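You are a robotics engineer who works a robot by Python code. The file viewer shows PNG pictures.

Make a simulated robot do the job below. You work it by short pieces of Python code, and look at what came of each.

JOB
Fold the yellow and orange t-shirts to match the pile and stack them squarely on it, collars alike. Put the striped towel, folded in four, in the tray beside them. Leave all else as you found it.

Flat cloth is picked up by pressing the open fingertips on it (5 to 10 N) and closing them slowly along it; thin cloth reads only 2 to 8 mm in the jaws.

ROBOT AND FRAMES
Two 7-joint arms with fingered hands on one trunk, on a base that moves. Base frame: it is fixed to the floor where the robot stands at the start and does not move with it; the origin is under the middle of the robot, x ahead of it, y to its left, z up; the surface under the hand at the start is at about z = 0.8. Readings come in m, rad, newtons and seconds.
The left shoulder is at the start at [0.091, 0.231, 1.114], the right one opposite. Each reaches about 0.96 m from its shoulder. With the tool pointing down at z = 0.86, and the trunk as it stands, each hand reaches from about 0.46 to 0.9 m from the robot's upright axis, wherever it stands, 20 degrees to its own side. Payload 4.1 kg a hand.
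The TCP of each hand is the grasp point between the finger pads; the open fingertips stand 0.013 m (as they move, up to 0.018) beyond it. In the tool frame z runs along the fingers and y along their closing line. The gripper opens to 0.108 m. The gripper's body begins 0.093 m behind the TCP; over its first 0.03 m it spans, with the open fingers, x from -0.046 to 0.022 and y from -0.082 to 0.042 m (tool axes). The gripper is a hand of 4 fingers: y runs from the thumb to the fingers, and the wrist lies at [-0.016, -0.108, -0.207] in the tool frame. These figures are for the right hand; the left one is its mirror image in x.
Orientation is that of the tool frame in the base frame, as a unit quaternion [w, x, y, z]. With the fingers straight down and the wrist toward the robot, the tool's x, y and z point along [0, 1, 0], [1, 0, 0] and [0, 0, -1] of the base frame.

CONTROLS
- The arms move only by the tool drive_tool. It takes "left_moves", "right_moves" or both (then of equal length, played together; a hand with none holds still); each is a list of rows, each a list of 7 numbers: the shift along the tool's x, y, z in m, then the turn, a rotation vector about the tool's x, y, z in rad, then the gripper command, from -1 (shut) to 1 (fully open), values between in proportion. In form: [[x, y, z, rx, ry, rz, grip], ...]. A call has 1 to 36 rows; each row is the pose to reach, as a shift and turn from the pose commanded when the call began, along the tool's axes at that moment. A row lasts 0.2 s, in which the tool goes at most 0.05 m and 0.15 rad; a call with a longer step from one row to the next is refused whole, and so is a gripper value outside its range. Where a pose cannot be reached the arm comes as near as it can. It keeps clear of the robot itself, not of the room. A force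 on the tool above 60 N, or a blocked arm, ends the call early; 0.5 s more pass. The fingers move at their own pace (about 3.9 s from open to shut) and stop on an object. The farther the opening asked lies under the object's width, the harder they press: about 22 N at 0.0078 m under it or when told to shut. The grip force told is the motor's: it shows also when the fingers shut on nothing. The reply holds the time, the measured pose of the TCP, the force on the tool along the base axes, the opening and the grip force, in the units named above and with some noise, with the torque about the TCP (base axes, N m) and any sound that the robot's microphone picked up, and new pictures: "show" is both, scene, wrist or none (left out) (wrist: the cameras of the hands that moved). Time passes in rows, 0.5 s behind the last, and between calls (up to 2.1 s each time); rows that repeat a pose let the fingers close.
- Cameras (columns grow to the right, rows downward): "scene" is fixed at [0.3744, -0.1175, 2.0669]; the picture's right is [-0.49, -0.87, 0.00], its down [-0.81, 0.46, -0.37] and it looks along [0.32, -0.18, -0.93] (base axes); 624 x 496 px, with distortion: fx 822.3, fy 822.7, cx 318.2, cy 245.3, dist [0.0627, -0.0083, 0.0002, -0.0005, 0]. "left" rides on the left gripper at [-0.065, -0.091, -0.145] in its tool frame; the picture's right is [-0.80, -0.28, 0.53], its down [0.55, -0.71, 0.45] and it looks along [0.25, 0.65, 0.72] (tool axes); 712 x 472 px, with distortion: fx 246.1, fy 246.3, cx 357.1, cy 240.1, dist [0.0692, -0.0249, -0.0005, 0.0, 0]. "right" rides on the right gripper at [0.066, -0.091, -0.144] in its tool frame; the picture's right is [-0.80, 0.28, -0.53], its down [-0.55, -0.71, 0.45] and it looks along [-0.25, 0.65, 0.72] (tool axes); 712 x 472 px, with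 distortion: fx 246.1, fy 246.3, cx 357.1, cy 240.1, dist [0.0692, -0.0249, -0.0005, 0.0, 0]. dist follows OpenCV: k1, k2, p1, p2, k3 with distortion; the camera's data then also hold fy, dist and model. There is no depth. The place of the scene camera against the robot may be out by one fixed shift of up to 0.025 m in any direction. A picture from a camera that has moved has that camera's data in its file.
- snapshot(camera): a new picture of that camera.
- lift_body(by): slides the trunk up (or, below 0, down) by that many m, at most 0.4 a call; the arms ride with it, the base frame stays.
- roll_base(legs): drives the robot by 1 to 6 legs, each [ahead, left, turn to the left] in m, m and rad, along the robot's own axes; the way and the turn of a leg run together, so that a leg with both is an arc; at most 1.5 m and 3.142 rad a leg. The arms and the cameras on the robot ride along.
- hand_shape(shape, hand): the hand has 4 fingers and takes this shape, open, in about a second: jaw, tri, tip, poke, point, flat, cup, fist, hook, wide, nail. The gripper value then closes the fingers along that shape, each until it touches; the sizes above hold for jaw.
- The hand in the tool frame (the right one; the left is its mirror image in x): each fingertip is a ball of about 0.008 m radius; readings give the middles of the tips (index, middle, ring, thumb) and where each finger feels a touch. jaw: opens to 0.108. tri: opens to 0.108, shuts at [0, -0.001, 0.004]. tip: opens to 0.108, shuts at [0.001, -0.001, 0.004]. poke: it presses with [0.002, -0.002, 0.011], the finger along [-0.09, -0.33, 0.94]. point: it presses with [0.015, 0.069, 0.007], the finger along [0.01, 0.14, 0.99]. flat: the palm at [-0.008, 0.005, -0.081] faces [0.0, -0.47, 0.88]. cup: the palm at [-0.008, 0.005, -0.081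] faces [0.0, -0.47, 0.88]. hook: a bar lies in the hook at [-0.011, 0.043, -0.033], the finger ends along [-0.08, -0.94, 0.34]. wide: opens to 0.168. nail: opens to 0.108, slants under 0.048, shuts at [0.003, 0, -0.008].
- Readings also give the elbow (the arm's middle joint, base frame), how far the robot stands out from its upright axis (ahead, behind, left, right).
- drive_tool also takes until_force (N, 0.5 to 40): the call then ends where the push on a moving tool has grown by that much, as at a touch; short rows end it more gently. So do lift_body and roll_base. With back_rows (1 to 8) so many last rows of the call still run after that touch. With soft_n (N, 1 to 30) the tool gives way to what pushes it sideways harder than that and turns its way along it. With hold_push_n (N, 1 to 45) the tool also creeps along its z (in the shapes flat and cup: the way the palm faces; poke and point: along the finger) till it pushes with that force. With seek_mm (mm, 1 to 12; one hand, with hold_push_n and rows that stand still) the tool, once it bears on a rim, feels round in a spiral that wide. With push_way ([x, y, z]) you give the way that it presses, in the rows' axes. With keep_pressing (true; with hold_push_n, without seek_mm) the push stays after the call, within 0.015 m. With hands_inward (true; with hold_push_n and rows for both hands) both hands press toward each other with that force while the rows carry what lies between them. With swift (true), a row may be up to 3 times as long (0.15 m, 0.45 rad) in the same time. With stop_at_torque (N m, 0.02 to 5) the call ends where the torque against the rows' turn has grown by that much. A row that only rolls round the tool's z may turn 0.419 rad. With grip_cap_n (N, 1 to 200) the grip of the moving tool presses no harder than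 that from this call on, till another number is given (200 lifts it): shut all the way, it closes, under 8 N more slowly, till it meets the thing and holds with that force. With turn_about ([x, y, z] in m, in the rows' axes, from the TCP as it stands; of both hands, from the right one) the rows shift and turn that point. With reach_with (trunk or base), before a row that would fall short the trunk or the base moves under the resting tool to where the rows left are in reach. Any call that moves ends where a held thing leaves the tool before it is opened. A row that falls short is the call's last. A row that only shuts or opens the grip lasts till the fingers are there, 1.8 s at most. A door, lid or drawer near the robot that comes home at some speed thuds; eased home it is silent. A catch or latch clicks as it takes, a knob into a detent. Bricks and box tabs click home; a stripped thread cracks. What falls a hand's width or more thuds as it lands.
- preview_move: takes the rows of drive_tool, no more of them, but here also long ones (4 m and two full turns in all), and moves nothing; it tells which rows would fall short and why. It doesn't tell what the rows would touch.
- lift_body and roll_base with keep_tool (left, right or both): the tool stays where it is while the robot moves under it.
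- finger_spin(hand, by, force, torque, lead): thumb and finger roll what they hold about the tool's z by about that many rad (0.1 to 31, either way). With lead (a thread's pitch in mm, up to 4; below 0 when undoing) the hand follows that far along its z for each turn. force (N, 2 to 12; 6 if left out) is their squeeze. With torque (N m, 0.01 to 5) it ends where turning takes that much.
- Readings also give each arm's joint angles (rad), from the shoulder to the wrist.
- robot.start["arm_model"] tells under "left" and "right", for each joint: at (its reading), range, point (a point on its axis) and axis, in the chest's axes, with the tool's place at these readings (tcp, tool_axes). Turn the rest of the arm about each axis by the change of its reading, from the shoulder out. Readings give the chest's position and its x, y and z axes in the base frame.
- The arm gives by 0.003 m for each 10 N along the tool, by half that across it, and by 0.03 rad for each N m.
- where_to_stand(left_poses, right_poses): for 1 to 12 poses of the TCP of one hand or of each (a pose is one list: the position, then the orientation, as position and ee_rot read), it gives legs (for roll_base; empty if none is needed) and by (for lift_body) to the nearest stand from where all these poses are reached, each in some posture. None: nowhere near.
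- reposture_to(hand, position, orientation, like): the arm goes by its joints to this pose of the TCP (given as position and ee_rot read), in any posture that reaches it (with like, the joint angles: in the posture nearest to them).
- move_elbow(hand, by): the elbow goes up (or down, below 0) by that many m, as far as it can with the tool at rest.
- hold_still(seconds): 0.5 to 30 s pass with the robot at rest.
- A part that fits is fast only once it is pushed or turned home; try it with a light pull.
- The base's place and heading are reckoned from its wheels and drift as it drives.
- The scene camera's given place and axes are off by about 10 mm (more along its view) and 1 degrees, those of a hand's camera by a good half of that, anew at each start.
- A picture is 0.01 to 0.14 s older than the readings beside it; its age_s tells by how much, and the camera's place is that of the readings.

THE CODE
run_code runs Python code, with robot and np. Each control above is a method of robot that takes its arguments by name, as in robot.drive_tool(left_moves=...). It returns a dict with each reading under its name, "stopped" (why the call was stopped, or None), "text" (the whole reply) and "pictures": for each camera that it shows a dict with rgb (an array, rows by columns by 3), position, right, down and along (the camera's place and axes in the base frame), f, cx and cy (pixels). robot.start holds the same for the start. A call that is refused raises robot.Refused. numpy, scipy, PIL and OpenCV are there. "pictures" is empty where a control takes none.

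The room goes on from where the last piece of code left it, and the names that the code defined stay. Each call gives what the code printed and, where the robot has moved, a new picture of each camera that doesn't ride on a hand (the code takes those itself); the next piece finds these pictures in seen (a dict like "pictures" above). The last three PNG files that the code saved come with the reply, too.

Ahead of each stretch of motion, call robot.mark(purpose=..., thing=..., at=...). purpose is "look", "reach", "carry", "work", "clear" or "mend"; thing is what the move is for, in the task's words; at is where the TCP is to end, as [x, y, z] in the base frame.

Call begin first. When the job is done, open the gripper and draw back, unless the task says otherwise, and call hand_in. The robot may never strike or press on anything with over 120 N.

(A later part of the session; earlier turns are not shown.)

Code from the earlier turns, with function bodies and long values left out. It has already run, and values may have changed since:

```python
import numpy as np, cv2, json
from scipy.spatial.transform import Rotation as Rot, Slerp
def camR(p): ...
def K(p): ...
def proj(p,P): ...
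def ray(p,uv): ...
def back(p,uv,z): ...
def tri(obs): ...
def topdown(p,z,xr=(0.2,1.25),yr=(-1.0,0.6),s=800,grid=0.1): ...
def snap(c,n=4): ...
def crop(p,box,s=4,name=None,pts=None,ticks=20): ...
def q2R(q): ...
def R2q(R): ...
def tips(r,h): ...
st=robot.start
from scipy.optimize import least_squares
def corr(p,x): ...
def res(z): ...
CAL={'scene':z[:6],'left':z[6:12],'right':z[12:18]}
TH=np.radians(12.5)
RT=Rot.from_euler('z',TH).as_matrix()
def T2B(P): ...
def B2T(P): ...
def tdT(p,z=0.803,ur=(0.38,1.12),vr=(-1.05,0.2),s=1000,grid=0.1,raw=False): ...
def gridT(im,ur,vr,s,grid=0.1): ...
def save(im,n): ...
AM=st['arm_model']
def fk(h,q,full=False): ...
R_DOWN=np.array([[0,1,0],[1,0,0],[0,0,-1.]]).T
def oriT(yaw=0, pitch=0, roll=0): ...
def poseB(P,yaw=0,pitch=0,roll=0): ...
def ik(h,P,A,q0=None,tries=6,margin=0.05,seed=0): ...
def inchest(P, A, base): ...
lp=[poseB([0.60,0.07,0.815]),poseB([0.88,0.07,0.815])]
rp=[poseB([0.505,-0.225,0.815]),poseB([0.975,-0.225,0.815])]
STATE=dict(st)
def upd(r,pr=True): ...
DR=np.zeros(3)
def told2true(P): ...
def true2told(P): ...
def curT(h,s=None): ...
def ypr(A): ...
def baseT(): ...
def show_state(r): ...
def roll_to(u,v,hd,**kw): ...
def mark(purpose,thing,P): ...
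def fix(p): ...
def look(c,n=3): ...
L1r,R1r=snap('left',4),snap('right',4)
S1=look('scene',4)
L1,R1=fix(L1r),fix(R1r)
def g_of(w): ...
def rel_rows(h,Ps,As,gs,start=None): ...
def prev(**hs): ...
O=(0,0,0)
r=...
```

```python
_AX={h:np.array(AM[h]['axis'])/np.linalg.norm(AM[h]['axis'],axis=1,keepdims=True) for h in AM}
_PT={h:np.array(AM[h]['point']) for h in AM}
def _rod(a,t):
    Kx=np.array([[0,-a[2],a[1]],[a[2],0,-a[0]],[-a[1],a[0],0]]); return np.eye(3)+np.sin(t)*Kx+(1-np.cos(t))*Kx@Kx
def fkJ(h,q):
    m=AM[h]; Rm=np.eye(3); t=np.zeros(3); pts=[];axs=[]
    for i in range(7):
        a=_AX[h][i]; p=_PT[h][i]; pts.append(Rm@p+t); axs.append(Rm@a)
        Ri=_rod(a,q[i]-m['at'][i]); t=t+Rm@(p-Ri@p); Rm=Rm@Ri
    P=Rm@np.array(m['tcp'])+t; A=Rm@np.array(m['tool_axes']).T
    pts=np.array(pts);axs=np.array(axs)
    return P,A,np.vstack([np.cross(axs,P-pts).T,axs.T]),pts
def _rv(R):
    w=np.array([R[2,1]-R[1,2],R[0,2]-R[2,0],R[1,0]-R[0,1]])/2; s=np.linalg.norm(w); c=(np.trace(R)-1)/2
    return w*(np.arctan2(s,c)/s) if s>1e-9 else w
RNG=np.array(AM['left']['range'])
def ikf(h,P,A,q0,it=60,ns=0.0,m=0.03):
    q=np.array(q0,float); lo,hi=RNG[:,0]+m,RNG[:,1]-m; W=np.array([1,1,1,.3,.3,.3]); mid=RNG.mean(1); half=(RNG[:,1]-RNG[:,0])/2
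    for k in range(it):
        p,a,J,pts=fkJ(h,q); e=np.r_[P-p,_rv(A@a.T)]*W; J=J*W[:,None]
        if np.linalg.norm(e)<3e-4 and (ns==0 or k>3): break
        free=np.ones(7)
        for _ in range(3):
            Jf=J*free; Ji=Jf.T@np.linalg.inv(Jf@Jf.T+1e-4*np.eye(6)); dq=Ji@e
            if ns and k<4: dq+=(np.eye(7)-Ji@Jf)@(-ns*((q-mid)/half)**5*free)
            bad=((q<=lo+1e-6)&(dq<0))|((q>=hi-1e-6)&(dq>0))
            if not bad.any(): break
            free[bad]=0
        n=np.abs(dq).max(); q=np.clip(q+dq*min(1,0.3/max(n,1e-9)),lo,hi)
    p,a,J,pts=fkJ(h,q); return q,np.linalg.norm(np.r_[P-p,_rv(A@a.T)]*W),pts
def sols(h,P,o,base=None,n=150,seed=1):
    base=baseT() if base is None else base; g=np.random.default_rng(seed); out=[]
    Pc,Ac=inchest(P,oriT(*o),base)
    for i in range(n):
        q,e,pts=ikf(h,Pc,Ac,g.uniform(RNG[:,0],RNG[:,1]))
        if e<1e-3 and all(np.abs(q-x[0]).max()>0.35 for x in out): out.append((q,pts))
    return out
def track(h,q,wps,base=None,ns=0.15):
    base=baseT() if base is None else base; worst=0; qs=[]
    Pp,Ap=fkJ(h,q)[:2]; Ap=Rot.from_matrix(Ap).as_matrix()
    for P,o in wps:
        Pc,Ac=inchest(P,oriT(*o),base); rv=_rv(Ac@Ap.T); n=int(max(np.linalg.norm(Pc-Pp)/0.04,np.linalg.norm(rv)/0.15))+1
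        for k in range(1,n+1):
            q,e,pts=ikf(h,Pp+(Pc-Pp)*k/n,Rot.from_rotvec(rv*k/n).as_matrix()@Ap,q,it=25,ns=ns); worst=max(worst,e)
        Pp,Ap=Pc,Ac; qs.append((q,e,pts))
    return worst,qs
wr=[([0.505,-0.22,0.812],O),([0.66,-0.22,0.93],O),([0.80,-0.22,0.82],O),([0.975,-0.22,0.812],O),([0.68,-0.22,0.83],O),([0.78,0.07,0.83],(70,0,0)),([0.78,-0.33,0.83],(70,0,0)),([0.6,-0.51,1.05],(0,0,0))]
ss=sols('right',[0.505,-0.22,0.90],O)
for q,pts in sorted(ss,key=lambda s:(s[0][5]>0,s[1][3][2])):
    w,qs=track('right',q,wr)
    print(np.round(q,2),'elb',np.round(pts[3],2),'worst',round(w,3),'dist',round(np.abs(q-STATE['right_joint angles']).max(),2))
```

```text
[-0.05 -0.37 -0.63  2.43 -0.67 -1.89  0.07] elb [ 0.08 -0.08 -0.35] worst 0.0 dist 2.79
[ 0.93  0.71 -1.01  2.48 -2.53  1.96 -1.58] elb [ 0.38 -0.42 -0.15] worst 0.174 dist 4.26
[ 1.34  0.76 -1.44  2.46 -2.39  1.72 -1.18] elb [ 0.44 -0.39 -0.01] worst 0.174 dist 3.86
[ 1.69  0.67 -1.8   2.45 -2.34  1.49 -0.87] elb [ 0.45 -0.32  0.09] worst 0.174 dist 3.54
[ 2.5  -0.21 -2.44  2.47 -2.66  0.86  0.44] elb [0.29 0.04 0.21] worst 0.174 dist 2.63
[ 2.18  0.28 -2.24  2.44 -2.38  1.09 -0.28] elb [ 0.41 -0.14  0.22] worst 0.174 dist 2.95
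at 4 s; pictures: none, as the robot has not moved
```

```python
for q,pts in ss[:6]:
    w,qs=track('right',q,wr)
    print('start',np.round(q,2))
    for (P,o),(qq,e,pp) in zip(wr,qs): print('   ',P,o,np.round(qq,2),round(e,3),np.round(pp[3],2))
for dz in (0,0.06):
  b=baseT()+[0,0,0,dz]
  print('dz',dz)
  for q,pts in sorted(sols('right',[0.505,-0.22,0.83],O,base=b,n=400),key=lambda s:(s[0][5]>0,s[1][3][2])): print(np.round(q,2),'elb',np.round(pts[3],2))
```

```text
start [-0.05 -0.37 -0.63  2.43 -0.67 -1.89  0.07]
    [0.505, -0.22, 0.812] (0, 0, 0) [-0.19 -0.13 -0.69  2.32 -0.53 -1.65  0.35] 0.0 [ 0.02 -0.17 -0.37]
    [0.66, -0.22, 0.93] (0, 0, 0) [ 0.44 -0.14 -0.37  2.12 -0.28 -1.96  0.35] 0.0 [ 0.25 -0.16 -0.33]
    [0.8, -0.22, 0.82] (0, 0, 0) [ 0.56  0.04 -0.4   1.57 -0.05 -1.48  0.56] 0.0 [ 0.3  -0.22 -0.31]
    [0.975, -0.22, 0.812] (0, 0, 0) [ 1.1   0.06 -0.49  0.56  0.27 -0.94  0.58] 0.0 [ 0.43 -0.17 -0.15]
    [0.68, -0.22, 0.83] (0, 0, 0) [ 0.4   0.23 -0.67  2.01 -0.02 -1.69  0.8 ] 0.0 [ 0.25 -0.29 -0.34]
    [0.78, 0.07, 0.83] (70, 0, 0) [ 1.12  0.04 -0.99  1.1   1.04 -1.   -0.13] 0.0 [ 0.42 -0.16 -0.16]
    [0.78, -0.33, 0.83] (70, 0, 0) [ 0.82  0.83 -0.83  1.59  1.47 -1.05 -0.54] 0.0 [ 0.35 -0.47 -0.15]
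    [0.6, -0.51, 1.05] (0, 0, 0) [ 0.27  1.66 -0.23  2.48  1.09 -1.17  1.09] 0.0 [ 0.13 -0.62  0.04]
start [ 0.93  0.71 -1.01  2.48 -2.53  1.96 -1.58]
    [0.505, -0.22, 0.812] (0, 0, 0) [ 1.07  0.73 -1.46  2.37 -2.68  1.7  -1.31] 0.0 [ 0.41 -0.41 -0.11]
    [0.66, -0.22, 0.93] (0, 0, 0) [ 1.5   0.88 -1.49  2.04 -2.23  1.31 -1.53] 0.0 [ 0.43 -0.41  0.05]
    [0.8, -0.22, 0.82] (0, 0, 0) [ 1.41  0.68 -1.63  1.44 -2.25  0.93 -1.76] 0.0 [ 0.45 -0.36 -0.01]
    [0.975, -0.22, 0.812] (0, 0, 0) [ 1.34  0.23 -1.46  0.23 -1.66  0.67 -2.79] 0.0 [ 0.46 -0.2  -0.08]
    [0.68, -0.22, 0.83] (0, 0, 0) [ 1.5   0.75 -1.75  1.89 -2.39  1.12 -1.37] 0.0 [ 0.45 -0.37  0.03]
    [0.78, 0.07, 0.83] (70, 0, 0) [ 1.67  0.3  -1.99  0.98 -1.41  0.3  -2.97] 0.169 [ 0.47 -0.2   0.04]
    [0.78, -0.33, 0.83] (70, 0, 0) [ 1.79  0.63 -2.54  1.26 -2.62 -0.57 -1.83] 0.0 [ 0.45 -0.31  0.11]
    [0.6, -0.51, 1.05] (0, 0, 0) [ 1.51  1.83 -1.51  2.15 -1.76  0.89 -2.36] 0.0 [ 0.13 -0.6   0.13]
start [ 2.18  0.28 -2.24  2.44 -2.38  1.09 -0.28]
    [0.505, -0.22, 0.812] (0, 0, 0) [ 1.81  0.32 -2.2   2.32 -2.52  1.31 -0.44] 0.0 [ 0.46 -0.19  0.09]
    [0.66, -0.22, 0.93] (0, 0, 0) [ 1.92  0.76 -2.01  2.02 -2.16  0.97 -1.21] 0.0 [ 0.43 -0.33  0.18]
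    [0.8, -0.22, 0.82] (0, 0, 0) [ 1.55  0.64 -1.86  1.43 -2.16  0.81 -1.63] 0.0 [ 0.46 -0.33  0.04]
    [0.975, -0.22, 0.812] (0, 0, 0) [ 1.35  0.23 -1.54  0.23 -1.58  0.66 -2.79] 0.0 [ 0.46 -0.2  -0.08]
    [0.68, -0.22, 0.83] (0, 0, 0) [ 1.52  0.74 -1.77  1.89 -2.38  1.1  -1.35] 0.0 [ 0.45 -0.37  0.04]
    [0.78, 0.07, 0.83] (70, 0, 0) [ 1.67  0.3  -1.99  0.98 -1.41  0.3  -2.97] 0.169 [ 0.47 -0.2   0.04]
    [0.78, -0.33, 0.83] (70, 0, 0) [ 1.79  0.63 -2.54  1.26 -2.62 -0.57 -1.83] 0.0 [ 0.45 -0.31  0.11]
    [0.6, -0.51, 1.05] (0, 0, 0) [ 1.51  1.83 -1.51  2.15 -1.76  0.89 -2.36] 0.0 [ 0.13 -0.6   0.13]
start [ 2.5  -0.21 -2.44  2.47 -2.66  0.86  0.44]
    [0.505, -0.22, 0.812] (0, 0, 0) [ 1.99  0.07 -2.36  2.31 -2.53  1.17 -0.11] 0.0 [ 0.43 -0.09  0.12]
    [0.66, -0.22, 0.93] (0, 0, 0) [ 2.05  0.66 -2.18  2.02 -2.15  0.84 -1.07] 0.0 [ 0.42 -0.29  0.21]
    [0.8, -0.22, 0.82] (0, 0, 0) [ 1.6   0.61 -1.93  1.42 -2.14  0.76 -1.59] 0.0 [ 0.46 -0.32  0.05]
    [0.975, -0.22, 0.812] (0, 0, 0) [ 1.35  0.23 -1.57  0.23 -1.56  0.66 -2.79] 0.0 [ 0.46 -0.2  -0.08]
    [0.68, -0.22, 0.83] (0, 0, 0) [ 1.52  0.74 -1.78  1.89 -2.38  1.1  -1.34] 0.0 [ 0.45 -0.37  0.04]
    [0.78, 0.07, 0.83] (70, 0, 0) [ 1.67  0.3  -1.99  0.98 -1.41  0.3  -2.97] 0.169 [ 0.47 -0.2   0.04]
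    [0.78, -0.33, 0.83] (70, 0, 0) [ 1.79  0.63 -2.54  1.26 -2.62 -0.57 -1.83] 0.0 [ 0.45 -0.31  0.11]
    [0.6, -0.51, 1.05] (0, 0, 0) [ 1.51  1.83 -1.51  2.15 -1.76  0.89 -2.36] 0.0 [ 0.13 -0.6   0.13]
start [ 1.69  0.67 -1.8   2.45 -2.34  1.49 -0.87]
    [0.505, -0.22, 0.812] (0, 0, 0) [ 1.53  0.56 -1.94  2.34 -2.56  1.49 -0.81] 0.0 [ 0.47 -0.3   0.02]
    [0.66, -0.22, 0.93] (0, 0, 0) [ 1.75  0.83 -1.8   2.03 -2.18  1.12 -1.35] 0.0 [ 0.43 -0.37  0.13]
    [0.8, -0.22, 0.82] (0, 0, 0) [ 1.5   0.66 -1.77  1.43 -2.19  0.86 -1.68] 0.0 [ 0.46 -0.34  0.02]
    [0.975, -0.22, 0.812] (0, 0, 0) [ 1.34  0.23 -1.51  0.23 -1.61  0.67 -2.79] 0.0 [ 0.46 -0.2  -0.08]
    [0.68, -0.22, 0.83] (0, 0, 0) [ 1.51  0.74 -1.77  1.89 -2.38  1.11 -1.35] 0.0 [ 0.45 -0.37  0.04]
    [0.78, 0.07, 0.83] (70, 0, 0) [ 1.67  0.3  -1.99  0.98 -1.41  0.3  -2.97] 0.169 [ 0.47 -0.2   0.04]
    [0.78, -0.33, 0.83] (70, 0, 0) [ 1.79  0.63 -2.54  1.26 -2.62 -0.57 -1.83] 0.0 [ 0.45 -0.31  0.11]
    [0.6, -0.51, 1.05] (0, 0, 0) [ 1.51  1.83 -1.51  2.15 -1.76  0.89 -2.36] 0.0 [ 0.13 -0.6   0.13]
start [ 1.34  0.76 -1.44  2.46 -2.39  1.72 -1.18]
    [0.505, -0.22, 0.812] (0, 0, 0) [ 1.34  0.66 -1.73  2.35 -2.6   1.6  -1.04] 0.0 [ 0.45 -0.36 -0.04]
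    [0.66, -0.22, 0.93] (0, 0, 0) [ 1.64  0.86 -1.66  2.03 -2.2   1.2  -1.43] 0.0 [ 0.43 -0.39  0.1 ]
    [0.8, -0.22, 0.82] (0, 0, 0) [ 1.46  0.67 -1.71  1.44 -2.22  0.89 -1.71] 0.0 [ 0.45 -0.35  0.01]
    [0.975, -0.22, 0.812] (0, 0, 0) [ 1.34  0.23 -1.49  0.23 -1.63  0.67 -2.79] 0.0 [ 0.46 -0.2  -0.08]
    [0.68, -0.22, 0.83] (0, 0, 0) [ 1.5   0.75 -1.76  1.89 -2.38  1.11 -1.36] 0.0 [ 0.45 -0.37  0.03]
    [0.78, 0.07, 0.83] (70, 0, 0) [ 1.67  0.3  -1.99  0.98 -1.41  0.3  -2.97] 0.169 [ 0.47 -0.2   0.04]
    [0.78, -0.33, 0.83] (70, 0, 0) [ 1.79  0.63 -2.54  1.26 -2.62 -0.57 -1.83] 0.0 [ 0.45 -0.31  0.11]
    [0.6, -0.51, 1.05] (0, 0, 0) [ 1.51  1.83 -1.51  2.15 -1.76  0.89 -2.36] 0.0 [ 0.13 -0.6   0.13]
dz 0
[-0.05  0.04 -0.79  2.38 -0.45 -1.8   0.55] elb [ 0.07 -0.23 -0.38]
[ 0.19  0.36 -1.02  2.43 -0.24 -1.9   1.01] elb [ 0.16 -0.35 -0.36]
[-0.27 -0.37 -0.6   2.33 -0.62 -1.59  0.07] elb [ 0.01 -0.08 -0.35]
[ 0.47  0.6  -1.29  2.48 -0.04 -1.91  1.45] elb [ 0.26 -0.41 -0.29]
[ 0.6   0.66 -0.93  2.43 -2.83  1.88 -1.85] elb [ 0.3  -0.43 -0.24]
[ 1.2   0.72 -1.54  2.39 -2.6   1.68 -1.21] elb [ 0.42 -0.39 -0.07]
[ 1.65  0.53 -1.99  2.36 -2.5   1.45 -0.72] elb [ 0.47 -0.28  0.06]
[ 2.02  0.13 -2.33  2.34 -2.5   1.16 -0.16] elb [ 0.43 -0.1   0.14]
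dz 0.06
[-0.21 -0.01 -0.72  2.25 -0.48 -1.53  0.48] elb [ 0.01 -0.21 -0.38]
[ 0.06  0.37 -1.    2.3  -0.31 -1.68  0.99] elb [ 0.11 -0.35 -0.36]
[-0.39 -0.37 -0.55  2.22 -0.58 -1.36  0.07] elb [-0.03 -0.08 -0.34]
[ 0.32  0.58 -1.26  2.33 -0.17 -1.73  1.37] elb [ 0.2  -0.41 -0.31]
[ 0.94  0.72 -1.88  2.39  0.06 -1.67  2.07] elb [ 0.37 -0.42 -0.16]
[ 1.42  0.56 -2.36  2.4   0.17 -1.52  2.61] elb [ 0.46 -0.33 -0.03]
[ 0.85  0.72 -1.35  2.31 -2.83  1.68 -1.49] elb [ 0.36 -0.43 -0.18]
[ 1.42  0.54 -1.95  2.27 -2.65  1.5  -0.85] elb [ 0.46 -0.31 -0.03]
[ 1.68  0.31 -2.21  2.25 -2.59  1.35 -0.48] elb [ 0.47 -0.2   0.04]
[ 1.89  0.01 -2.42  2.23 -2.57  1.19 -0.08] elb [ 0.44 -0.08  0.08]
at 4 s; pictures: none, as the robot has not moved
```

```python
from scipy.interpolate import PchipInterpolator
WID={'left':0.108,'right':0.108}
def plan(hs,vmax=0.04,wmax=0.13,nmin=1,ease=True,starts=None,hold=0):
    """hs: hand -> list of (P,(yaw,pitch,roll),width or None); equal lengths. Smooth curve through them."""
    n=len(next(iter(hs.values()))); D={}
    for h,w in hs.items():
        P0,A0=starts[h] if starts and h in starts else curT(h)
        rows=[np.r_[P0,ypr(A0),WID[h]]]
        for P,o,g in w: rows.append(np.r_[P,o,rows[-1][6] if g is None else g])
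        D[h]=np.array(rows)
    seg=[]
    for i in range(n):
        t=0.3
        for h,X in D.items():
            t=max(t,np.linalg.norm(X[i+1,:3]-X[i,:3])/vmax,np.linalg.norm(_rv(oriT(*X[i+1,3:6])@oriT(*X[i,3:6]).T))/wmax,abs(X[i+1,6]-X[i,6])/0.0062)
        seg.append(t)
    T=np.r_[0,np.cumsum(seg)]; N=max(nmin,int(np.ceil(T[-1]*(1.12 if ease else 1))))
    while True:
        s=np.arange(1,N+1)/N
        if ease: s=s-0.45*np.sin(2*np.pi*s)/(2*np.pi)*min(1,6/N)
        out={};ok=True
        for h,X in D.items():
            Y=PchipInterpolator(T,X)(s*T[-1]) if n>1 else X[0]+(X[1]-X[0])*s[:,None]
            Y[:,6]=np.interp(s*T[-1],T,X[:,6])
            out[h]=Y; Z=np.vstack([X[:1],Y])
            if np.linalg.norm(np.diff(Z[:,:3],axis=0),axis=1).max()>0.048: ok=False
            if max(np.linalg.norm(_rv(oriT(*Z[k+1,3:6])@oriT(*Z[k,3:6]).T)) for k in range(N))>0.145: ok=False
        if ok: break
        N+=1
    if hold: out={h:np.vstack([Y]+[Y[-1:]]*hold) for h,Y in out.items()}
    return out
def torows(Y,h,start=None): return rel_rows(h,Y[:,:3],[oriT(*y[3:6]) for y in Y],[g_of(y[6]) for y in Y],start)
def check(pl,starts=None):
    kw={}
    for h,Y in pl.items():
        idx=np.unique(np.linspace(0,len(Y)-1,min(36,len(Y))).round().astype(int))
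        kw[h+'_moves']=torows(Y[idx],h,(starts or {}).get(h))
    r=robot.preview_move(**kw); bad=[l for l in r['text'].split('\n') if 'fingertips at the last' not in l]
    print('preview',len(Y),'rows:',bad); return not any('fall short' in l and 'no row' not in l.lower() for l in bad)
def run(pl,starts=None,pr=True,**kw):
    N=len(next(iter(pl.values()))); k=0; nch=int(np.ceil(N/36)); sz=int(np.ceil(N/nch))
    while k<N:
        a={h+'_moves':torows(Y[k:k+sz],h,((starts or {}).get(h) if k==0 else (Y[k-1,:3],oriT(*Y[k-1,3:6])))) for h,Y in pl.items()}
        r=upd(robot.drive_tool(**a,**kw),pr and (k+sz>=N)); k+=sz
        for h,Y in pl.items(): WID[h]=Y[min(k,N)-1,6]
        if r['stopped']:
            if k<N or not pr: show_state(r)
            break
    return r
def go(hs,vmax=0.04,wmax=0.13,nmin=1,hold=0,starts=None,force=False,**kw):
    pl=plan(hs,vmax,wmax,nmin,starts=starts,hold=hold)
    if not check(pl,starts) and not force: raise RuntimeError('preview fell short')
    return run(pl,starts,**kw)
for q,pts in sorted(sols('right',[0.534,-0.224,0.87],(-32,0,0),n=400),key=lambda s:(s[0][5]>0,s[1][3][2])): print(np.round(q,2),'elb',np.round(pts[3],2))
pl=plan({'left':[([0.604,0.065,0.86],O,0.030)],'right':[([0.62,-0.58,1.04],(-10,0,0),0.046)]}); check(pl)
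```

```text
[ 0.04 -0.26 -0.67  2.19 -0.86 -1.95  0.72] elb [ 0.11 -0.12 -0.36]
[ 0.02 -0.25 -0.39  2.48  2.35  1.98 -2.79] elb [ 0.1  -0.13 -0.37]
[ 1.35  0.61 -1.51  2.22 -2.26  1.9  -0.73] elb [ 0.45 -0.34 -0.03]
[ 1.73  0.51 -1.9   2.19 -2.08  1.54 -0.45] elb [ 0.47 -0.26  0.09]
[ 2.13  0.2  -2.28  2.17 -1.95  1.03 -0.17] elb [ 0.42 -0.11  0.19]
[ 2.37 -0.09 -2.47  2.15 -1.93  0.66  0.06] elb [0.34 0.   0.21]
preview 15 rows: ['every row is in reach']
at 4 s; pictures: scene
```

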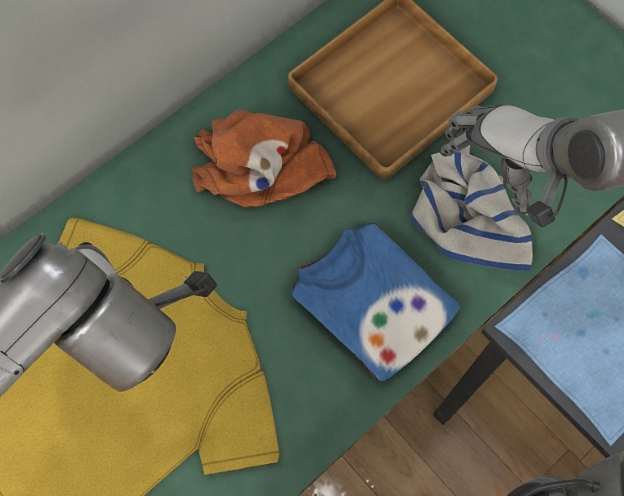

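```python
def manifold(h,Pc,Ac,q,step=0.12,n=45):
    out=[]
    for sg in(1,-1):
        qq=q.copy(); prevn=None
        for i in range(n):
            p,a,J,pts=fkJ(h,qq); nv=np.linalg.svd(J)[2][-1]
            if prevn is None: nv=nv*sg
            elif nv@prevn<0: nv=-nv
            prevn=nv; q2,e,pts=ikf(h,Pc,Ac,qq+step*nv,it=10,m=0.0)
            if e>1e-3 or np.linalg.norm(q2-qq)<0.02: break
            qq=q2; out.append((qq,pts))
    return out
def margin(q): return min((q-RNG[:,0]).min(),(RNG[:,1]-q).min())
def bestfam(h,P,o,base=None,n=25):
    base=baseT() if base is None else base; Pc,Ac=inchest(P,oriT(*o),base); g=np.random.default_rng(0); res={}
    sgn=1 if h=='left' else -1
    seeds={'A':[[0.6,0.5,-1,1.8,0,-1.5,1.2],[1.2,0.7,-1.6,1.8,0.7,-1.0,1.5],[0.1,0,-0.6,2.1,-0.5,-1.7,0.6],[1.0,0.6,-1,1.4,1.4,-1,0]],'B':[[1.6,0.6,-1.7,1.9,-2.2,1.3,-1.2],[2.1,0.3,-2.2,1.8,-2,0.8,-1.2],[1.2,0.8,-1.2,1.5,-1.9,1.2,-2.2]]}
    for f,sd in seeds.items():
        best=(-1,None,None)
        for s in sd:
            s=np.array(s,float)
            if h=='left': s=s*MIR
            q,e,pts=ikf(h,Pc,Ac,s,m=0.01)
            if e>1e-3: continue
            for qq,pp in [(q,pts)]+manifold(h,Pc,Ac,q):
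                qr=qq*(MIR if h=='left' else 1)
                if (qr[5]<0)!=(f=='A') or abs(qr[4]-(0.3 if f=='A' else -2))>1.7: continue
                if pp[3][1]*sgn<0.2 or pp[3][2]+base[3]<0.90: continue
                if margin(qq)>best[0]: best=(margin(qq),qq,pp[3])
        res[f]=best
    return res
q=np.array(AM['left']['at']); Pl,Al=fk('left',q); print('mirror test',Pl,fk('right',q)[0])
MIR=np.ones(7)
for P,o in [([0.534,-0.224,0.86],(-32,0,0)),([0.534,-0.224,0.812],(-32,0,0)),([0.534,-0.224,0.812],(-15,0,0)),([0.534,-0.224,0.812],(0,0,0)),([0.65,-0.23,0.91],(0,-10,0)),([0.75,-0.235,0.83],(32,-30,0)),([0.95,-0.224,0.812],(32,0,0)),([0.95,-0.224,0.812],(15,0,0)),([0.73,-0.235,0.83],(-32,20,0)),([0.80,0.06,0.82],(45,0,0)),([0.80,0.06,0.82],(75,0,0)),([0.80,-0.13,1.0],(60,0,0)),([0.80,-0.32,0.83],(60,0,0)),([0.74,-0.14,0.83],(90,0,0)),([0.68,-0.4,1.09],(0,0,0)),([0.6,-0.3,1.3],(0,45,0))]:
    rs=bestfam('right',P,o)
    print(P,o,' | '.join(f"{f} m={m:.2f} {np.round(q,1) if q is not None else ''}" for f,(m,q,e) in rs.items()))
```

```text
mirror test [ 0.5719 -0.0624 -0.0312] [ 0.572   0.0665 -0.0314]
[0.534, -0.224, 0.86] (-32, 0, 0) A m=0.01 [ 1.2  0.6 -1.7  2.5  0.7 -2.   2.7] | B m=0.34 [ 1.9  0.4 -2.1  2.2 -2.   1.4 -0.3]
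[0.534, -0.224, 0.812] (-32, 0, 0) A m=0.10 [ 1.2  0.6 -1.9  2.4  0.6 -1.9  2.7] | B m=0.41 [ 1.7  0.4 -2.1  2.1 -2.1  1.4 -0.3]
[0.534, -0.224, 0.812] (-15, 0, 0) A m=0.10 [ 0.9  0.7 -1.7  2.4  0.3 -1.9  2.1] | B m=0.32 [ 1.8  0.3 -2.2  2.2 -2.3  1.3 -0.4]
[0.534, -0.224, 0.812] (0, 0, 0) A m=0.13 [ 0.4  0.6 -1.2  2.4 -0.  -1.8  1.4] | B m=0.25 [ 1.8  0.4 -2.2  2.3 -2.5  1.2 -0.5]
[0.65, -0.23, 0.91] (0, -10, 0) A m=0.27 [ 0.9  0.8 -1.1  2.2  0.7 -1.7  1.5] | B m=0.59 [ 1.8  0.8 -2.   1.9 -1.9  0.9 -1.5]
[0.75, -0.235, 0.83] (32, -30, 0) A m=0.93 [ 1.4  0.7 -1.6  1.6  1.4 -1.1  0.6] | B m=0.06 [ 1.3  0.6 -1.5  1.1 -1.6  1.2 -2.9]
[0.95, -0.224, 0.812] (32, 0, 0) A m=0.85 [ 1.3  0.4 -1.6  0.9  1.5 -0.5  0.2] | B m=-1.00 
[0.95, -0.224, 0.812] (15, 0, 0) A m=0.86 [ 1.3  0.5 -1.7  1.   1.1 -0.6  0.9] | B m=0.01 [ 1.3  0.4 -1.5  0.5 -1.5  0.6 -3. ]
[0.73, -0.235, 0.83] (-32, 20, 0) A m=0.34 [ 1.5  0.5 -2.1  2.   0.6 -1.7  2.7] | B m=0.51 [ 1.7  0.4 -2.   1.7 -2.3  1.5 -0.7]
[0.8, 0.06, 0.82] (45, 0, 0) A m=-1.00  | B m=-1.00 
[0.8, 0.06, 0.82] (75, 0, 0) A m=-1.00  | B m=-1.00 
[0.8, -0.13, 1.0] (60, 0, 0) A m=0.85 [ 1.2  0.6 -1.   1.7  1.3 -1.1  0.1] | B m=-1.00 
[0.8, -0.32, 0.83] (60, 0, 0) A m=0.93 [ 0.8  0.8 -0.8  1.6  1.3 -1.1 -0.3] | B m=-1.00 
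[0.74, -0.14, 0.83] (90, 0, 0) A m=0.95 [ 1.4  0.7 -1.6  1.6  1.9 -0.6 -0.6] | B m=-1.00 
[0.68, -0.4, 1.09] (0, 0, 0) A m=0.18 [ 0.8  1.  -0.4  2.3  1.  -1.8  1.1] | B m=0.53 [ 2.1  1.4 -2.   2.  -1.7  0.9 -2.1]
[0.6, -0.3, 1.3] (0, 45, 0) A m=-1.00  | B m=0.01 [ 3.   1.2 -2.3  2.5 -2.2  1.1 -1.1]
at 4 s; pictures: none, as the robot has not moved
```

```python
def prev(**hs):
    kw={}
    for h,wps in hs.items():
        kw[h+'_moves']=rel_rows(h,[np.array(w[0],float) for w in wps],[oriT(*w[1]) for w in wps],[0]*len(wps))
    r=robot.preview_move(**kw); print([l for l in r['text'].split('\n') if 'fingertips at the last' not in l]); return r
for yw in(-30,-60,-90):
    r=prev(left=[([0.604,0.065,0.812],O),([0.88,0.065,0.812],O),([0.80,0.065,0.83],(0,25,0)),([0.70,0.07,0.812],(yw,0,0)),([0.70,-0.12,1.0],(yw,0,0)),([0.70,-0.31,0.83],(yw,0,0))])
    r=prev(left=[([0.604,0.065,0.812],O),([0.88,0.065,0.812],O),([0.80,0.065,0.83],(0,25,0)),([0.80,0.07,0.812],(yw,0,0)),([0.80,-0.12,1.0],(yw,0,0)),([0.80,-0.31,0.83],(yw,0,0))])
for P,o in [([0.604,0.065,0.86],O),([0.604,0.065,0.812],O),([0.70,0.07,0.812],(-60,0,0))]:
    rs=bestfam('left',P,o); print(P,o,' | '.join(f"{f} m={m:.2f} {np.round(q,2) if q is not None else ''} {e}" for f,(m,q,e) in rs.items()))
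for P,o in [([0.60,-0.26,0.89],(-5,0,0)),([0.58,-0.24,0.87],(-10,0,0)),([0.535,-0.222,0.812],(-10,0,0))]:
    rs=bestfam('right',P,o); print(P,o,' | '.join(f"{f} m={m:.2f} {np.round(q,2) if q is not None else ''} {e}" for f,(m,q,e) in rs.items()))
```

```text
['left hand would fall short: row 3 (row 3: joint 5 at its end (1 is at the shoulder); short by 0.015 m and 0.087 rad; another posture of the arm reaches the last pose; with reach_with the robot looks for a place from which the rows are in reach)']
['left hand would fall short: row 3 (row 3: joint 5 at its end (1 is at the shoulder); short by 0.015 m and 0.087 rad; another posture of the arm reaches the last pose; with reach_with the robot looks for a place from which the rows are in reach)']
['left hand would fall short: row 3, 4, 6 (row 3: joint 5 at its end (1 is at the shoulder); short by 0.015 m and 0.087 rad; another posture of the arm reaches the last pose; with reach_with the robot looks for a place from which the rows are in reach)']
['left hand would fall short: row 3, 4, 6 (row 3: joint 5 at its end (1 is at the shoulder); short by 0.015 m and 0.087 rad; another posture of the arm reaches the last pose; with reach_with the robot looks for a place from which the rows are in reach)']
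['left hand would fall short: row 3, 4 (row 3: joint 5 at its end (1 is at the shoulder); short by 0.015 m and 0.087 rad; another posture of the arm reaches the last pose; with reach_with the robot looks for a place from which the rows are in reach)']
['left hand would fall short: row 3, 4 (row 3: joint 5 at its end (1 is at the shoulder); short by 0.015 m and 0.087 rad; another posture of the arm reaches the last pose; with reach_with the robot looks for a place from which the rows are in reach)']
[0.604, 0.065, 0.86] (0, 0, 0) A m=0.11 [ 0.28  0.64 -0.66  2.4   0.19 -1.73  0.97] [ 0.1994  0.4466 -0.298 ] | B m=0.26 [ 1.67  1.02 -2.03  2.25 -2.51  1.06 -1.16] [0.3949 0.4496 0.1082]
[0.604, 0.065, 0.812] (0, 0, 0) A m=0.20 [ 0.23  0.68 -0.75  2.31  0.12 -1.58  1.01] [ 0.1794  0.4591 -0.2969] | B m=0.27 [ 1.05  1.1  -1.4   2.2  -2.59  1.24 -1.58] [ 0.3396  0.5206 -0.0468]
[0.7, 0.07, 0.812] (-60, 0, 0) A m=0.59 [ 0.39  0.58 -0.33  1.92  0.99 -1.41 -0.36] [ 0.2453  0.4289 -0.287 ] | B m=-1.00  None
[0.6, -0.26, 0.89] (-5, 0, 0) A m=0.10 [ 0.58  0.65 -0.97  2.42  0.25 -1.91  1.37] [ 0.2973 -0.4257 -0.2481] | B m=0.30 [ 2.01  0.62 -2.24  2.22 -2.35  0.99 -0.73] [ 0.4302 -0.2801  0.1935]
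[0.58, -0.24, 0.87] (-10, 0, 0) A m=0.08 [ 0.74  0.7  -1.24  2.43  0.28 -1.93  1.71] [ 0.3345 -0.4295 -0.2077] | B m=0.31 [ 1.99  0.49 -2.23  2.21 -2.3   1.08 -0.56] [ 0.4422 -0.2319  0.1751]
[0.535, -0.222, 0.812] (-10, 0, 0) A m=0.11 [ 0.72  0.67 -1.49  2.4   0.13 -1.9   1.86] [ 0.3278 -0.4201 -0.2232] | B m=0.30 [ 1.81  0.36 -2.18  2.21 -2.39  1.27 -0.44] [ 0.4648 -0.2032  0.095 ]
at 4 s; pictures: scene
```

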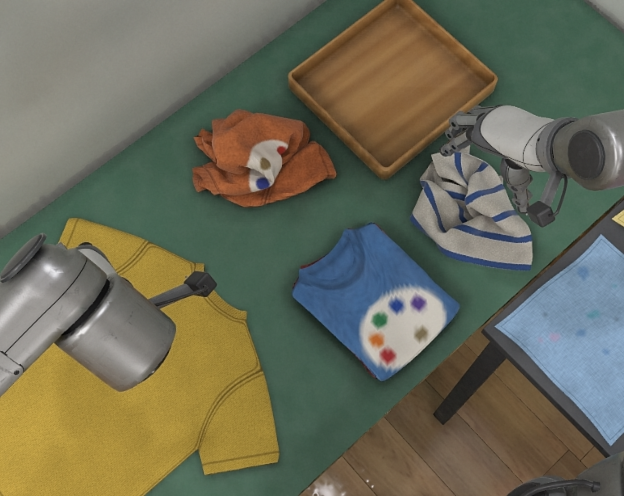

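```python
def raw(p,n,s=1.8): save(cv2.resize(p['rgb'],None,fx=s,fy=s,interpolation=cv2.INTER_CUBIC),n)
raw(L1,'z1.png'); raw(R1,'z2.png')
for h,P,o in [('left',[0.64,0.065,0.92],O),('right',[0.64,-0.25,0.92],(0,0,0))]:
    rs=bestfam(h,P,o); print(P,o,' | '.join(f"{f} m={m:.2f} {np.round(q,2) if q is not None else ''} {e}" for f,(m,q,e) in rs.items()))
```

```text
[0.64, 0.065, 0.92] (0, 0, 0) A m=0.13 [ 0.43  0.6  -0.55  2.38  0.33 -1.87  0.93] [ 0.2564  0.429  -0.2801] | B m=0.34 [ 1.9   1.04 -2.13  2.18 -2.32  0.9  -1.25] [0.3775 0.4358 0.1765]
[0.64, -0.25, 0.92] (0, 0, 0) A m=0.16 [ 0.69  0.66 -0.9   2.35  0.39 -1.84  1.29] [ 0.3293 -0.4223 -0.2196] | B m=0.40 [ 2.    0.75 -2.16  2.11 -2.25  0.9  -1.05] [ 0.4173 -0.324   0.2002]
at 4 s; pictures: z1.png, z2.png
```

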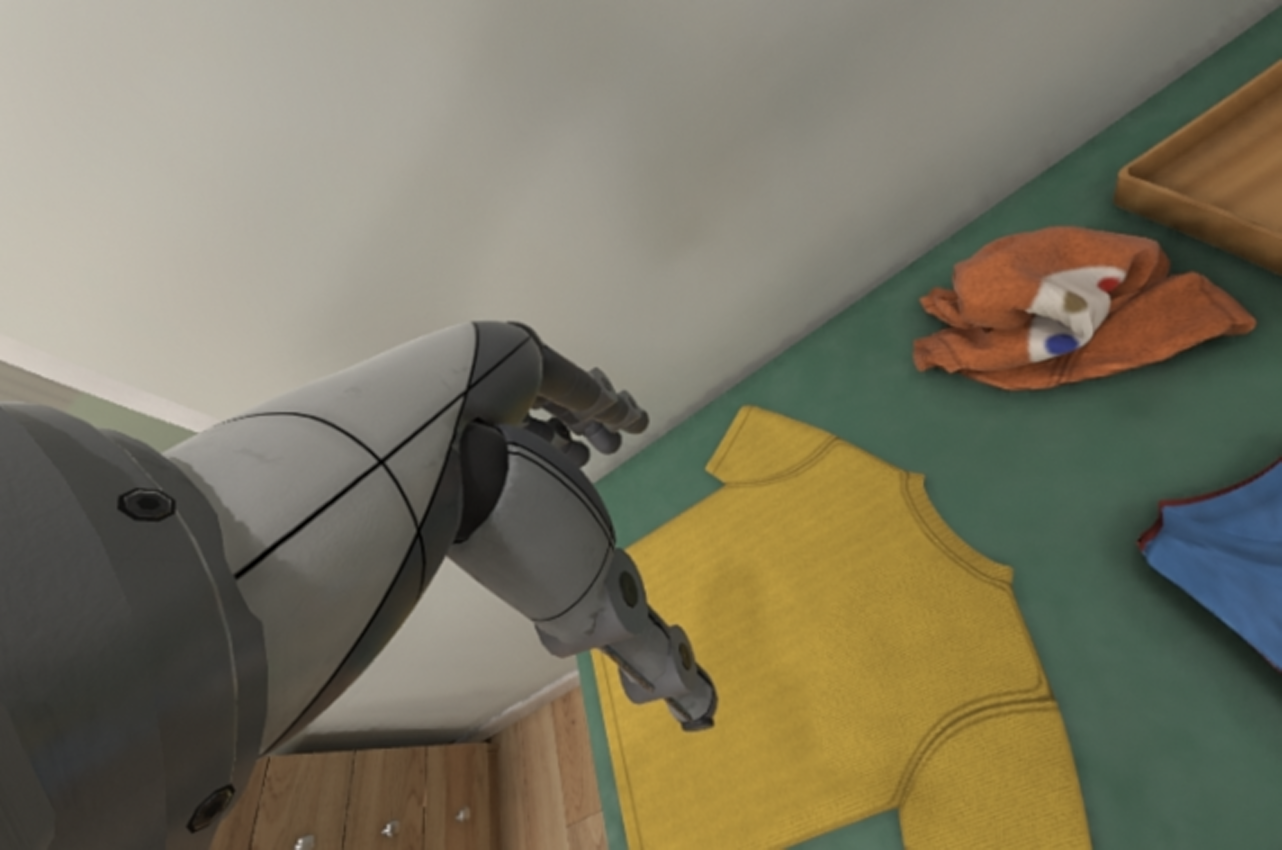

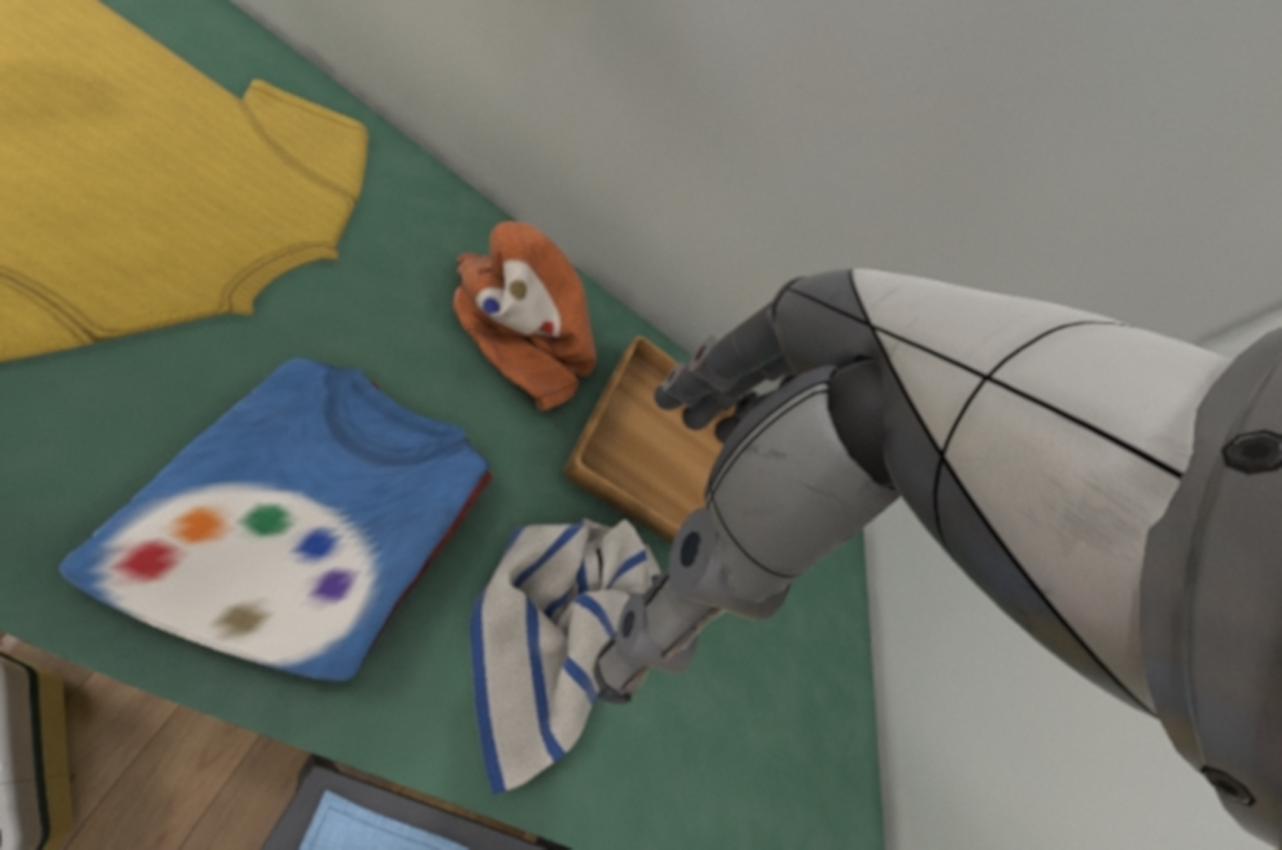

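```python
c=B2T(back(L1,[(490/1.8,742/1.8),(497/1.8,848/1.8)],0.0)); print('chest foot',c)
assert c[0,1]>0.5
def repo(h,P,o,like):
    ps=list(true2told(T2B(P))); q=R2q(Rot.from_euler('z',-DR[2]).as_matrix()@RT@oriT(*o))
    return upd(robot.reposture_to(hand=h,position=[float(x) for x in ps],orientation=[float(x) for x in q],like=[float(x) for x in like]))
mark('reach','yellow t-shirt',[0.604,0.065,0.812])
r=repo('left',[0.64,0.065,0.92],O,[0.43,0.6,-0.55,2.38,0.33,-1.87,0.93])
mark('reach','yellow t-shirt',[0.535,-0.222,0.812])
r=repo('right',[0.64,-0.25,0.92],O,[0.69,0.66,-0.9,2.35,0.39,-1.84,1.29])
```

```text
chest foot [[1.0286 1.1378 0.    ]
 [0.7544 1.1272 0.    ]]
t 8.9 stopped: None | base [ 0.11  -0.132 -0.411  1.199]
 left  P [0.6404 0.065  0.9198] ypr [0.  0.  0.2] F [-0.3  0.8 -0.8] w 0.1076 gf 0.1 q [ 0.52  0.82 -0.72  2.42  0.44 -1.76  1.16] elb [0.39 0.35 0.98]
 right P [ 0.5328 -0.6572  1.0993] ypr [-0.4 -0.1  0.1] F [-1.3 -0.3  1.4] w 0.1079 gf 0.2 q [ 0.46  2.41 -1.01  2.05 -0.6   0.36  2.67] elb [ 0.12 -0.65  1.46]
t 13.2 stopped: None | base [ 0.11  -0.132 -0.411  1.198]
 left  P [0.6401 0.0662 0.9198] ypr [0.  0.  0.2] F [-0.1  1.1 -1.7] w 0.1076 gf 0.1 q [ 0.53  0.82 -0.72  2.43  0.44 -1.76  1.16] elb [0.39 0.35 0.98]
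 right P [ 0.6397 -0.2501  0.9206] ypr [ 0.1 -0.  -0.2] F [-0.7 -0.1  1.1] w 0.1079 gf 0.1 q [ 0.68  0.64 -0.89  2.37  0.38 -1.88  1.27] elb [ 0.44 -0.55  0.97]
at 13 s; pictures: scene
```

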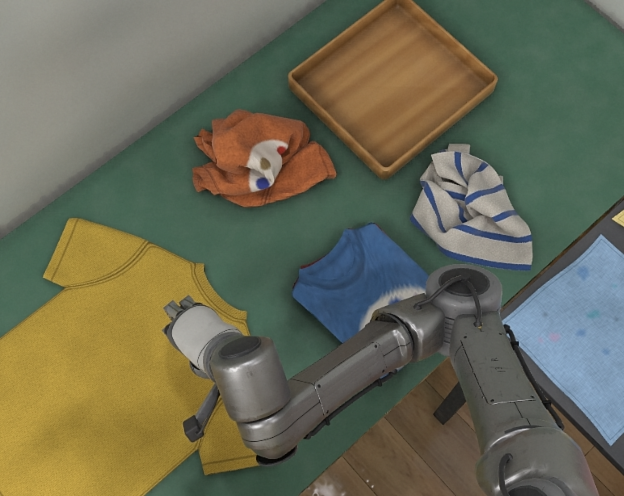

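```python
r=go({'left':[([0.612,0.066,0.86],O,0.052),([0.603,0.066,0.828],O,0.032)],
      'right':[([0.56,-0.23,0.86],(-8,0,0),0.065),([0.535,-0.225,0.828],(-15,0,0),0.046)]})
for h in('left','right'): print(h,STATE[h+'_fingertips'])
def tipsT(h): 
    P,A=curT(h); return P+np.array(STATE[h+'_fingertips'])@A.T
print(tipsT('left'),tipsT('right'))
def both(n=2,s=1.8):
    global Lp,Rp
    Lp,Rp=look('left',n),look('right',n); raw(Lp,'zl.png',s); raw(Rp,'zr.png',s)
both()
```

```text
preview 14 rows: ['every row is in reach']
t 17.1 stopped: None | base [ 0.11  -0.132 -0.411  1.197]
 left  P [0.6025 0.0654 0.828 ] ypr [0.  0.  0.2] F [-0.7  0.8 -0.2] w 0.033 gf 0.0 q [ 0.33  0.8  -0.85  2.38  0.18 -1.59  1.17] elb [0.32 0.36 0.94]
 right P [ 0.5353 -0.2244  0.8275] ypr [-14.9   0.1   0.2] F [1.2 0.2 2. ] w 0.0455 gf 0.1 q [ 0.74  0.64 -1.46  2.44  0.16 -2.01  1.94] elb [ 0.44 -0.55  0.97]
  > left joints allow a turn about the tool's z of: [4.712, -0.524]
  > right joints allow a turn about the tool's z of: [0.0, -2.094]
left [[-0.008, 0.0238, 0.0046], [0.0101, 0.0231, 0.0039], [0.0268, 0.0237, -0.0003], [0.001, -0.0243, 0.0032]]
right [[0.0084, 0.0304, 0.005], [-0.0104, 0.0305, 0.0036], [-0.0273, 0.0311, -0.0003], [-0.0036, -0.0302, 0.0041]]
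[[0.6263 0.0574 0.8234]
 [0.6256 0.0755 0.8241]
 [0.6262 0.0922 0.8284]
 [0.5782 0.0664 0.8248]] [[ 0.5669 -0.2241  0.8226]
 [ 0.5621 -0.2423  0.8239]
 [ 0.5583 -0.2588  0.8277]
 [ 0.5052 -0.2201  0.8233]]
at 17 s; pictures: scene, zl.png, zr.png
```

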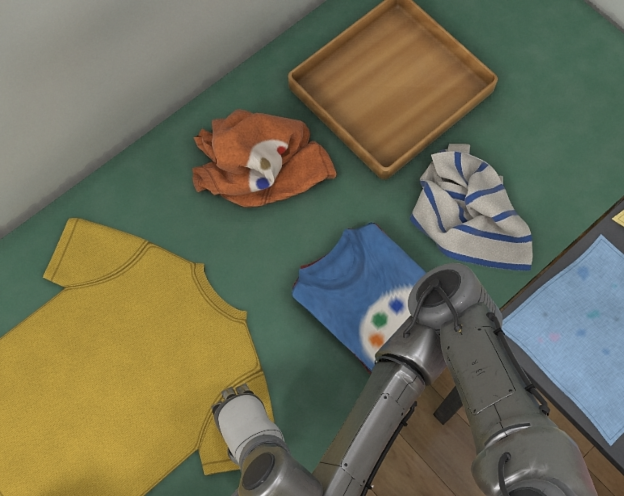

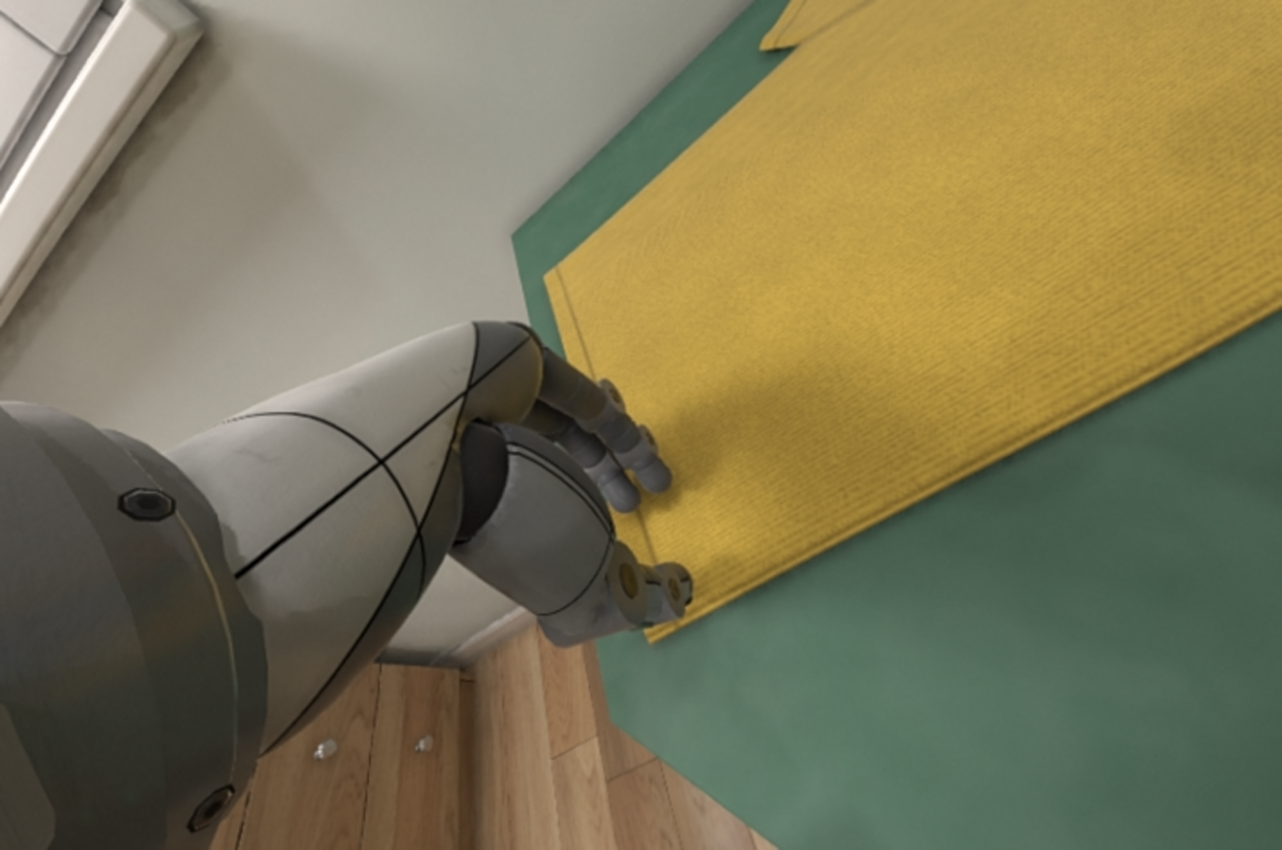

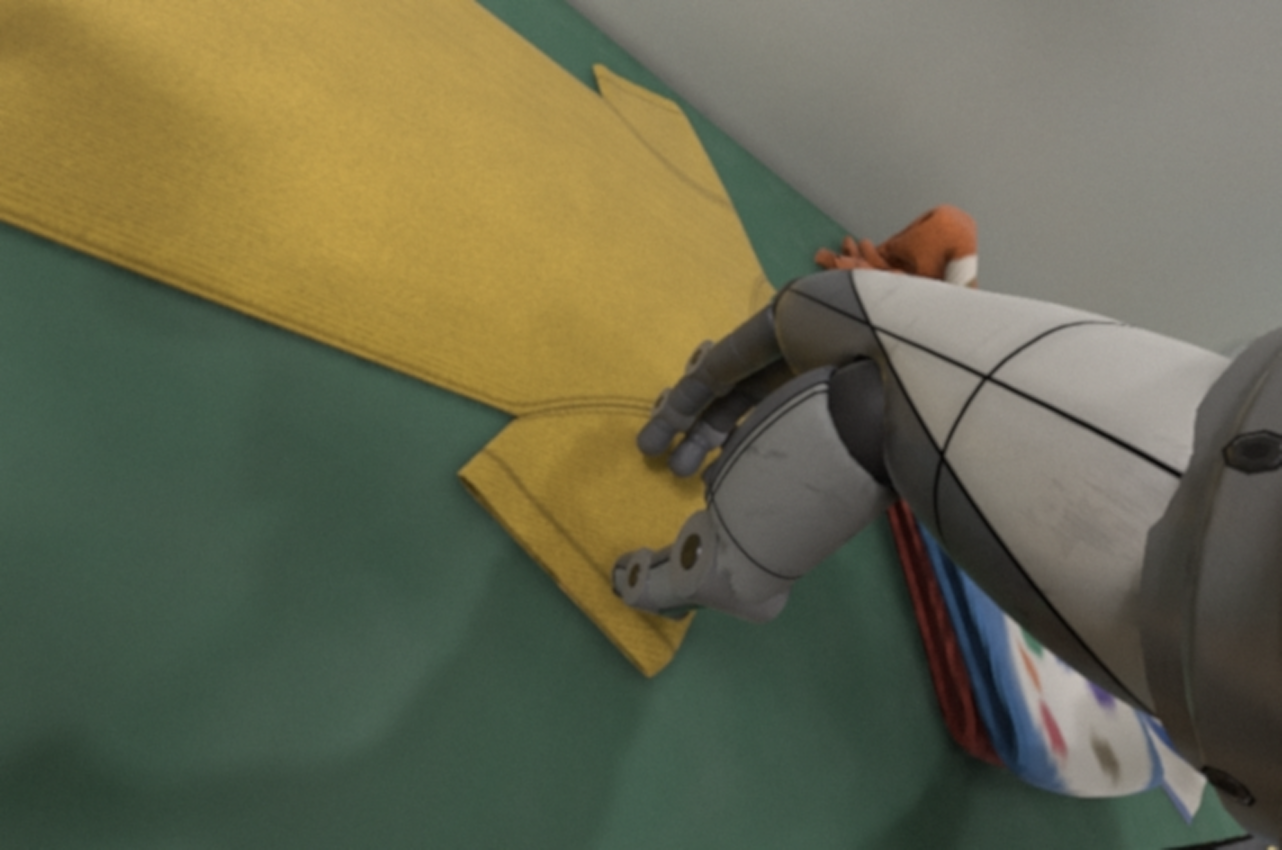

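```python
def pinch(hs,push=8,settle=5,rate=0.0052,tail=3,**kw):
    """hs: hand -> (descent m, anchor) anchor +1: fingers stay, -1: thumb stays, 0: symmetric"""
    nd=max(2,int(np.ceil(max(v[0] for v in hs.values())/0.007))); nc=int(np.ceil(max(WID[h] for h in hs)/rate)); a={}
    for h,(dz,an) in hs.items():
        w0=WID[h]; rows=[[0,0,dz*(k+1)/nd,0,0,0,g_of(w0)] for k in range(nd)]+[[0,0,dz,0,0,0,g_of(w0)]]*settle
        for k in range(nc):
            w=max(0,w0-rate*(k+1)); w=0 if w<0.004 else w
            rows.append([0,an*(w0-max(w,0.004))/2,dz,0,0,0,g_of(w)])
        rows+=[rows[-1][:6]+[-1]]*tail
        a[h+'_moves']=[[float(x) for x in r] for r in rows]; WID[h]=0
    return upd(robot.drive_tool(**a,hold_push_n=push,**kw))
mark('work','yellow t-shirt',[0.55,-0.23,0.812])
r=pinch({'left':(0.011,1),'right':(0.011,1)})
print(tipsT('left'),tipsT('right'))
both()
```

```text
t 21.4 stopped: None | base [ 0.11  -0.132 -0.411  1.198]
 left  P [0.6167 0.0646 0.8138] ypr [-0.2  0.1 -0.5] F [-3.1  1.7  8.8] w 0.0063 gf 21.9 q [ 0.32  0.78 -0.85  2.31  0.18 -1.53  1.15] elb [0.32 0.35 0.94]
 right P [ 0.5559 -0.2296  0.8132] ypr [-14.8   0.4   0.4] F [-1.9 -0.1  8.1] w 0.0076 gf 22.5 q [ 0.73  0.67 -1.44  2.37  0.16 -1.92  1.91] elb [ 0.44 -0.55  0.98]
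  > left_mean force: [-3.33, 1.25, 8.67]
  > right_mean force: [-2.04, -0.18, 8.45]
  > left joints allow a turn about the tool's z of: [4.712, -0.524]
  > right joints allow a turn about the tool's z of: [0.175, -2.094]
[[0.6258 0.0566 0.8098]
 [0.6232 0.0747 0.8115]
 [0.6215 0.0916 0.8134]
 [0.6114 0.0629 0.8141]] [[ 0.5687 -0.2243  0.8091]
 [ 0.562  -0.2407  0.8106]
 [ 0.5552 -0.2572  0.8123]
 [ 0.5533 -0.2279  0.8131]]
at 21 s; pictures: scene, zl.png, zr.png
```

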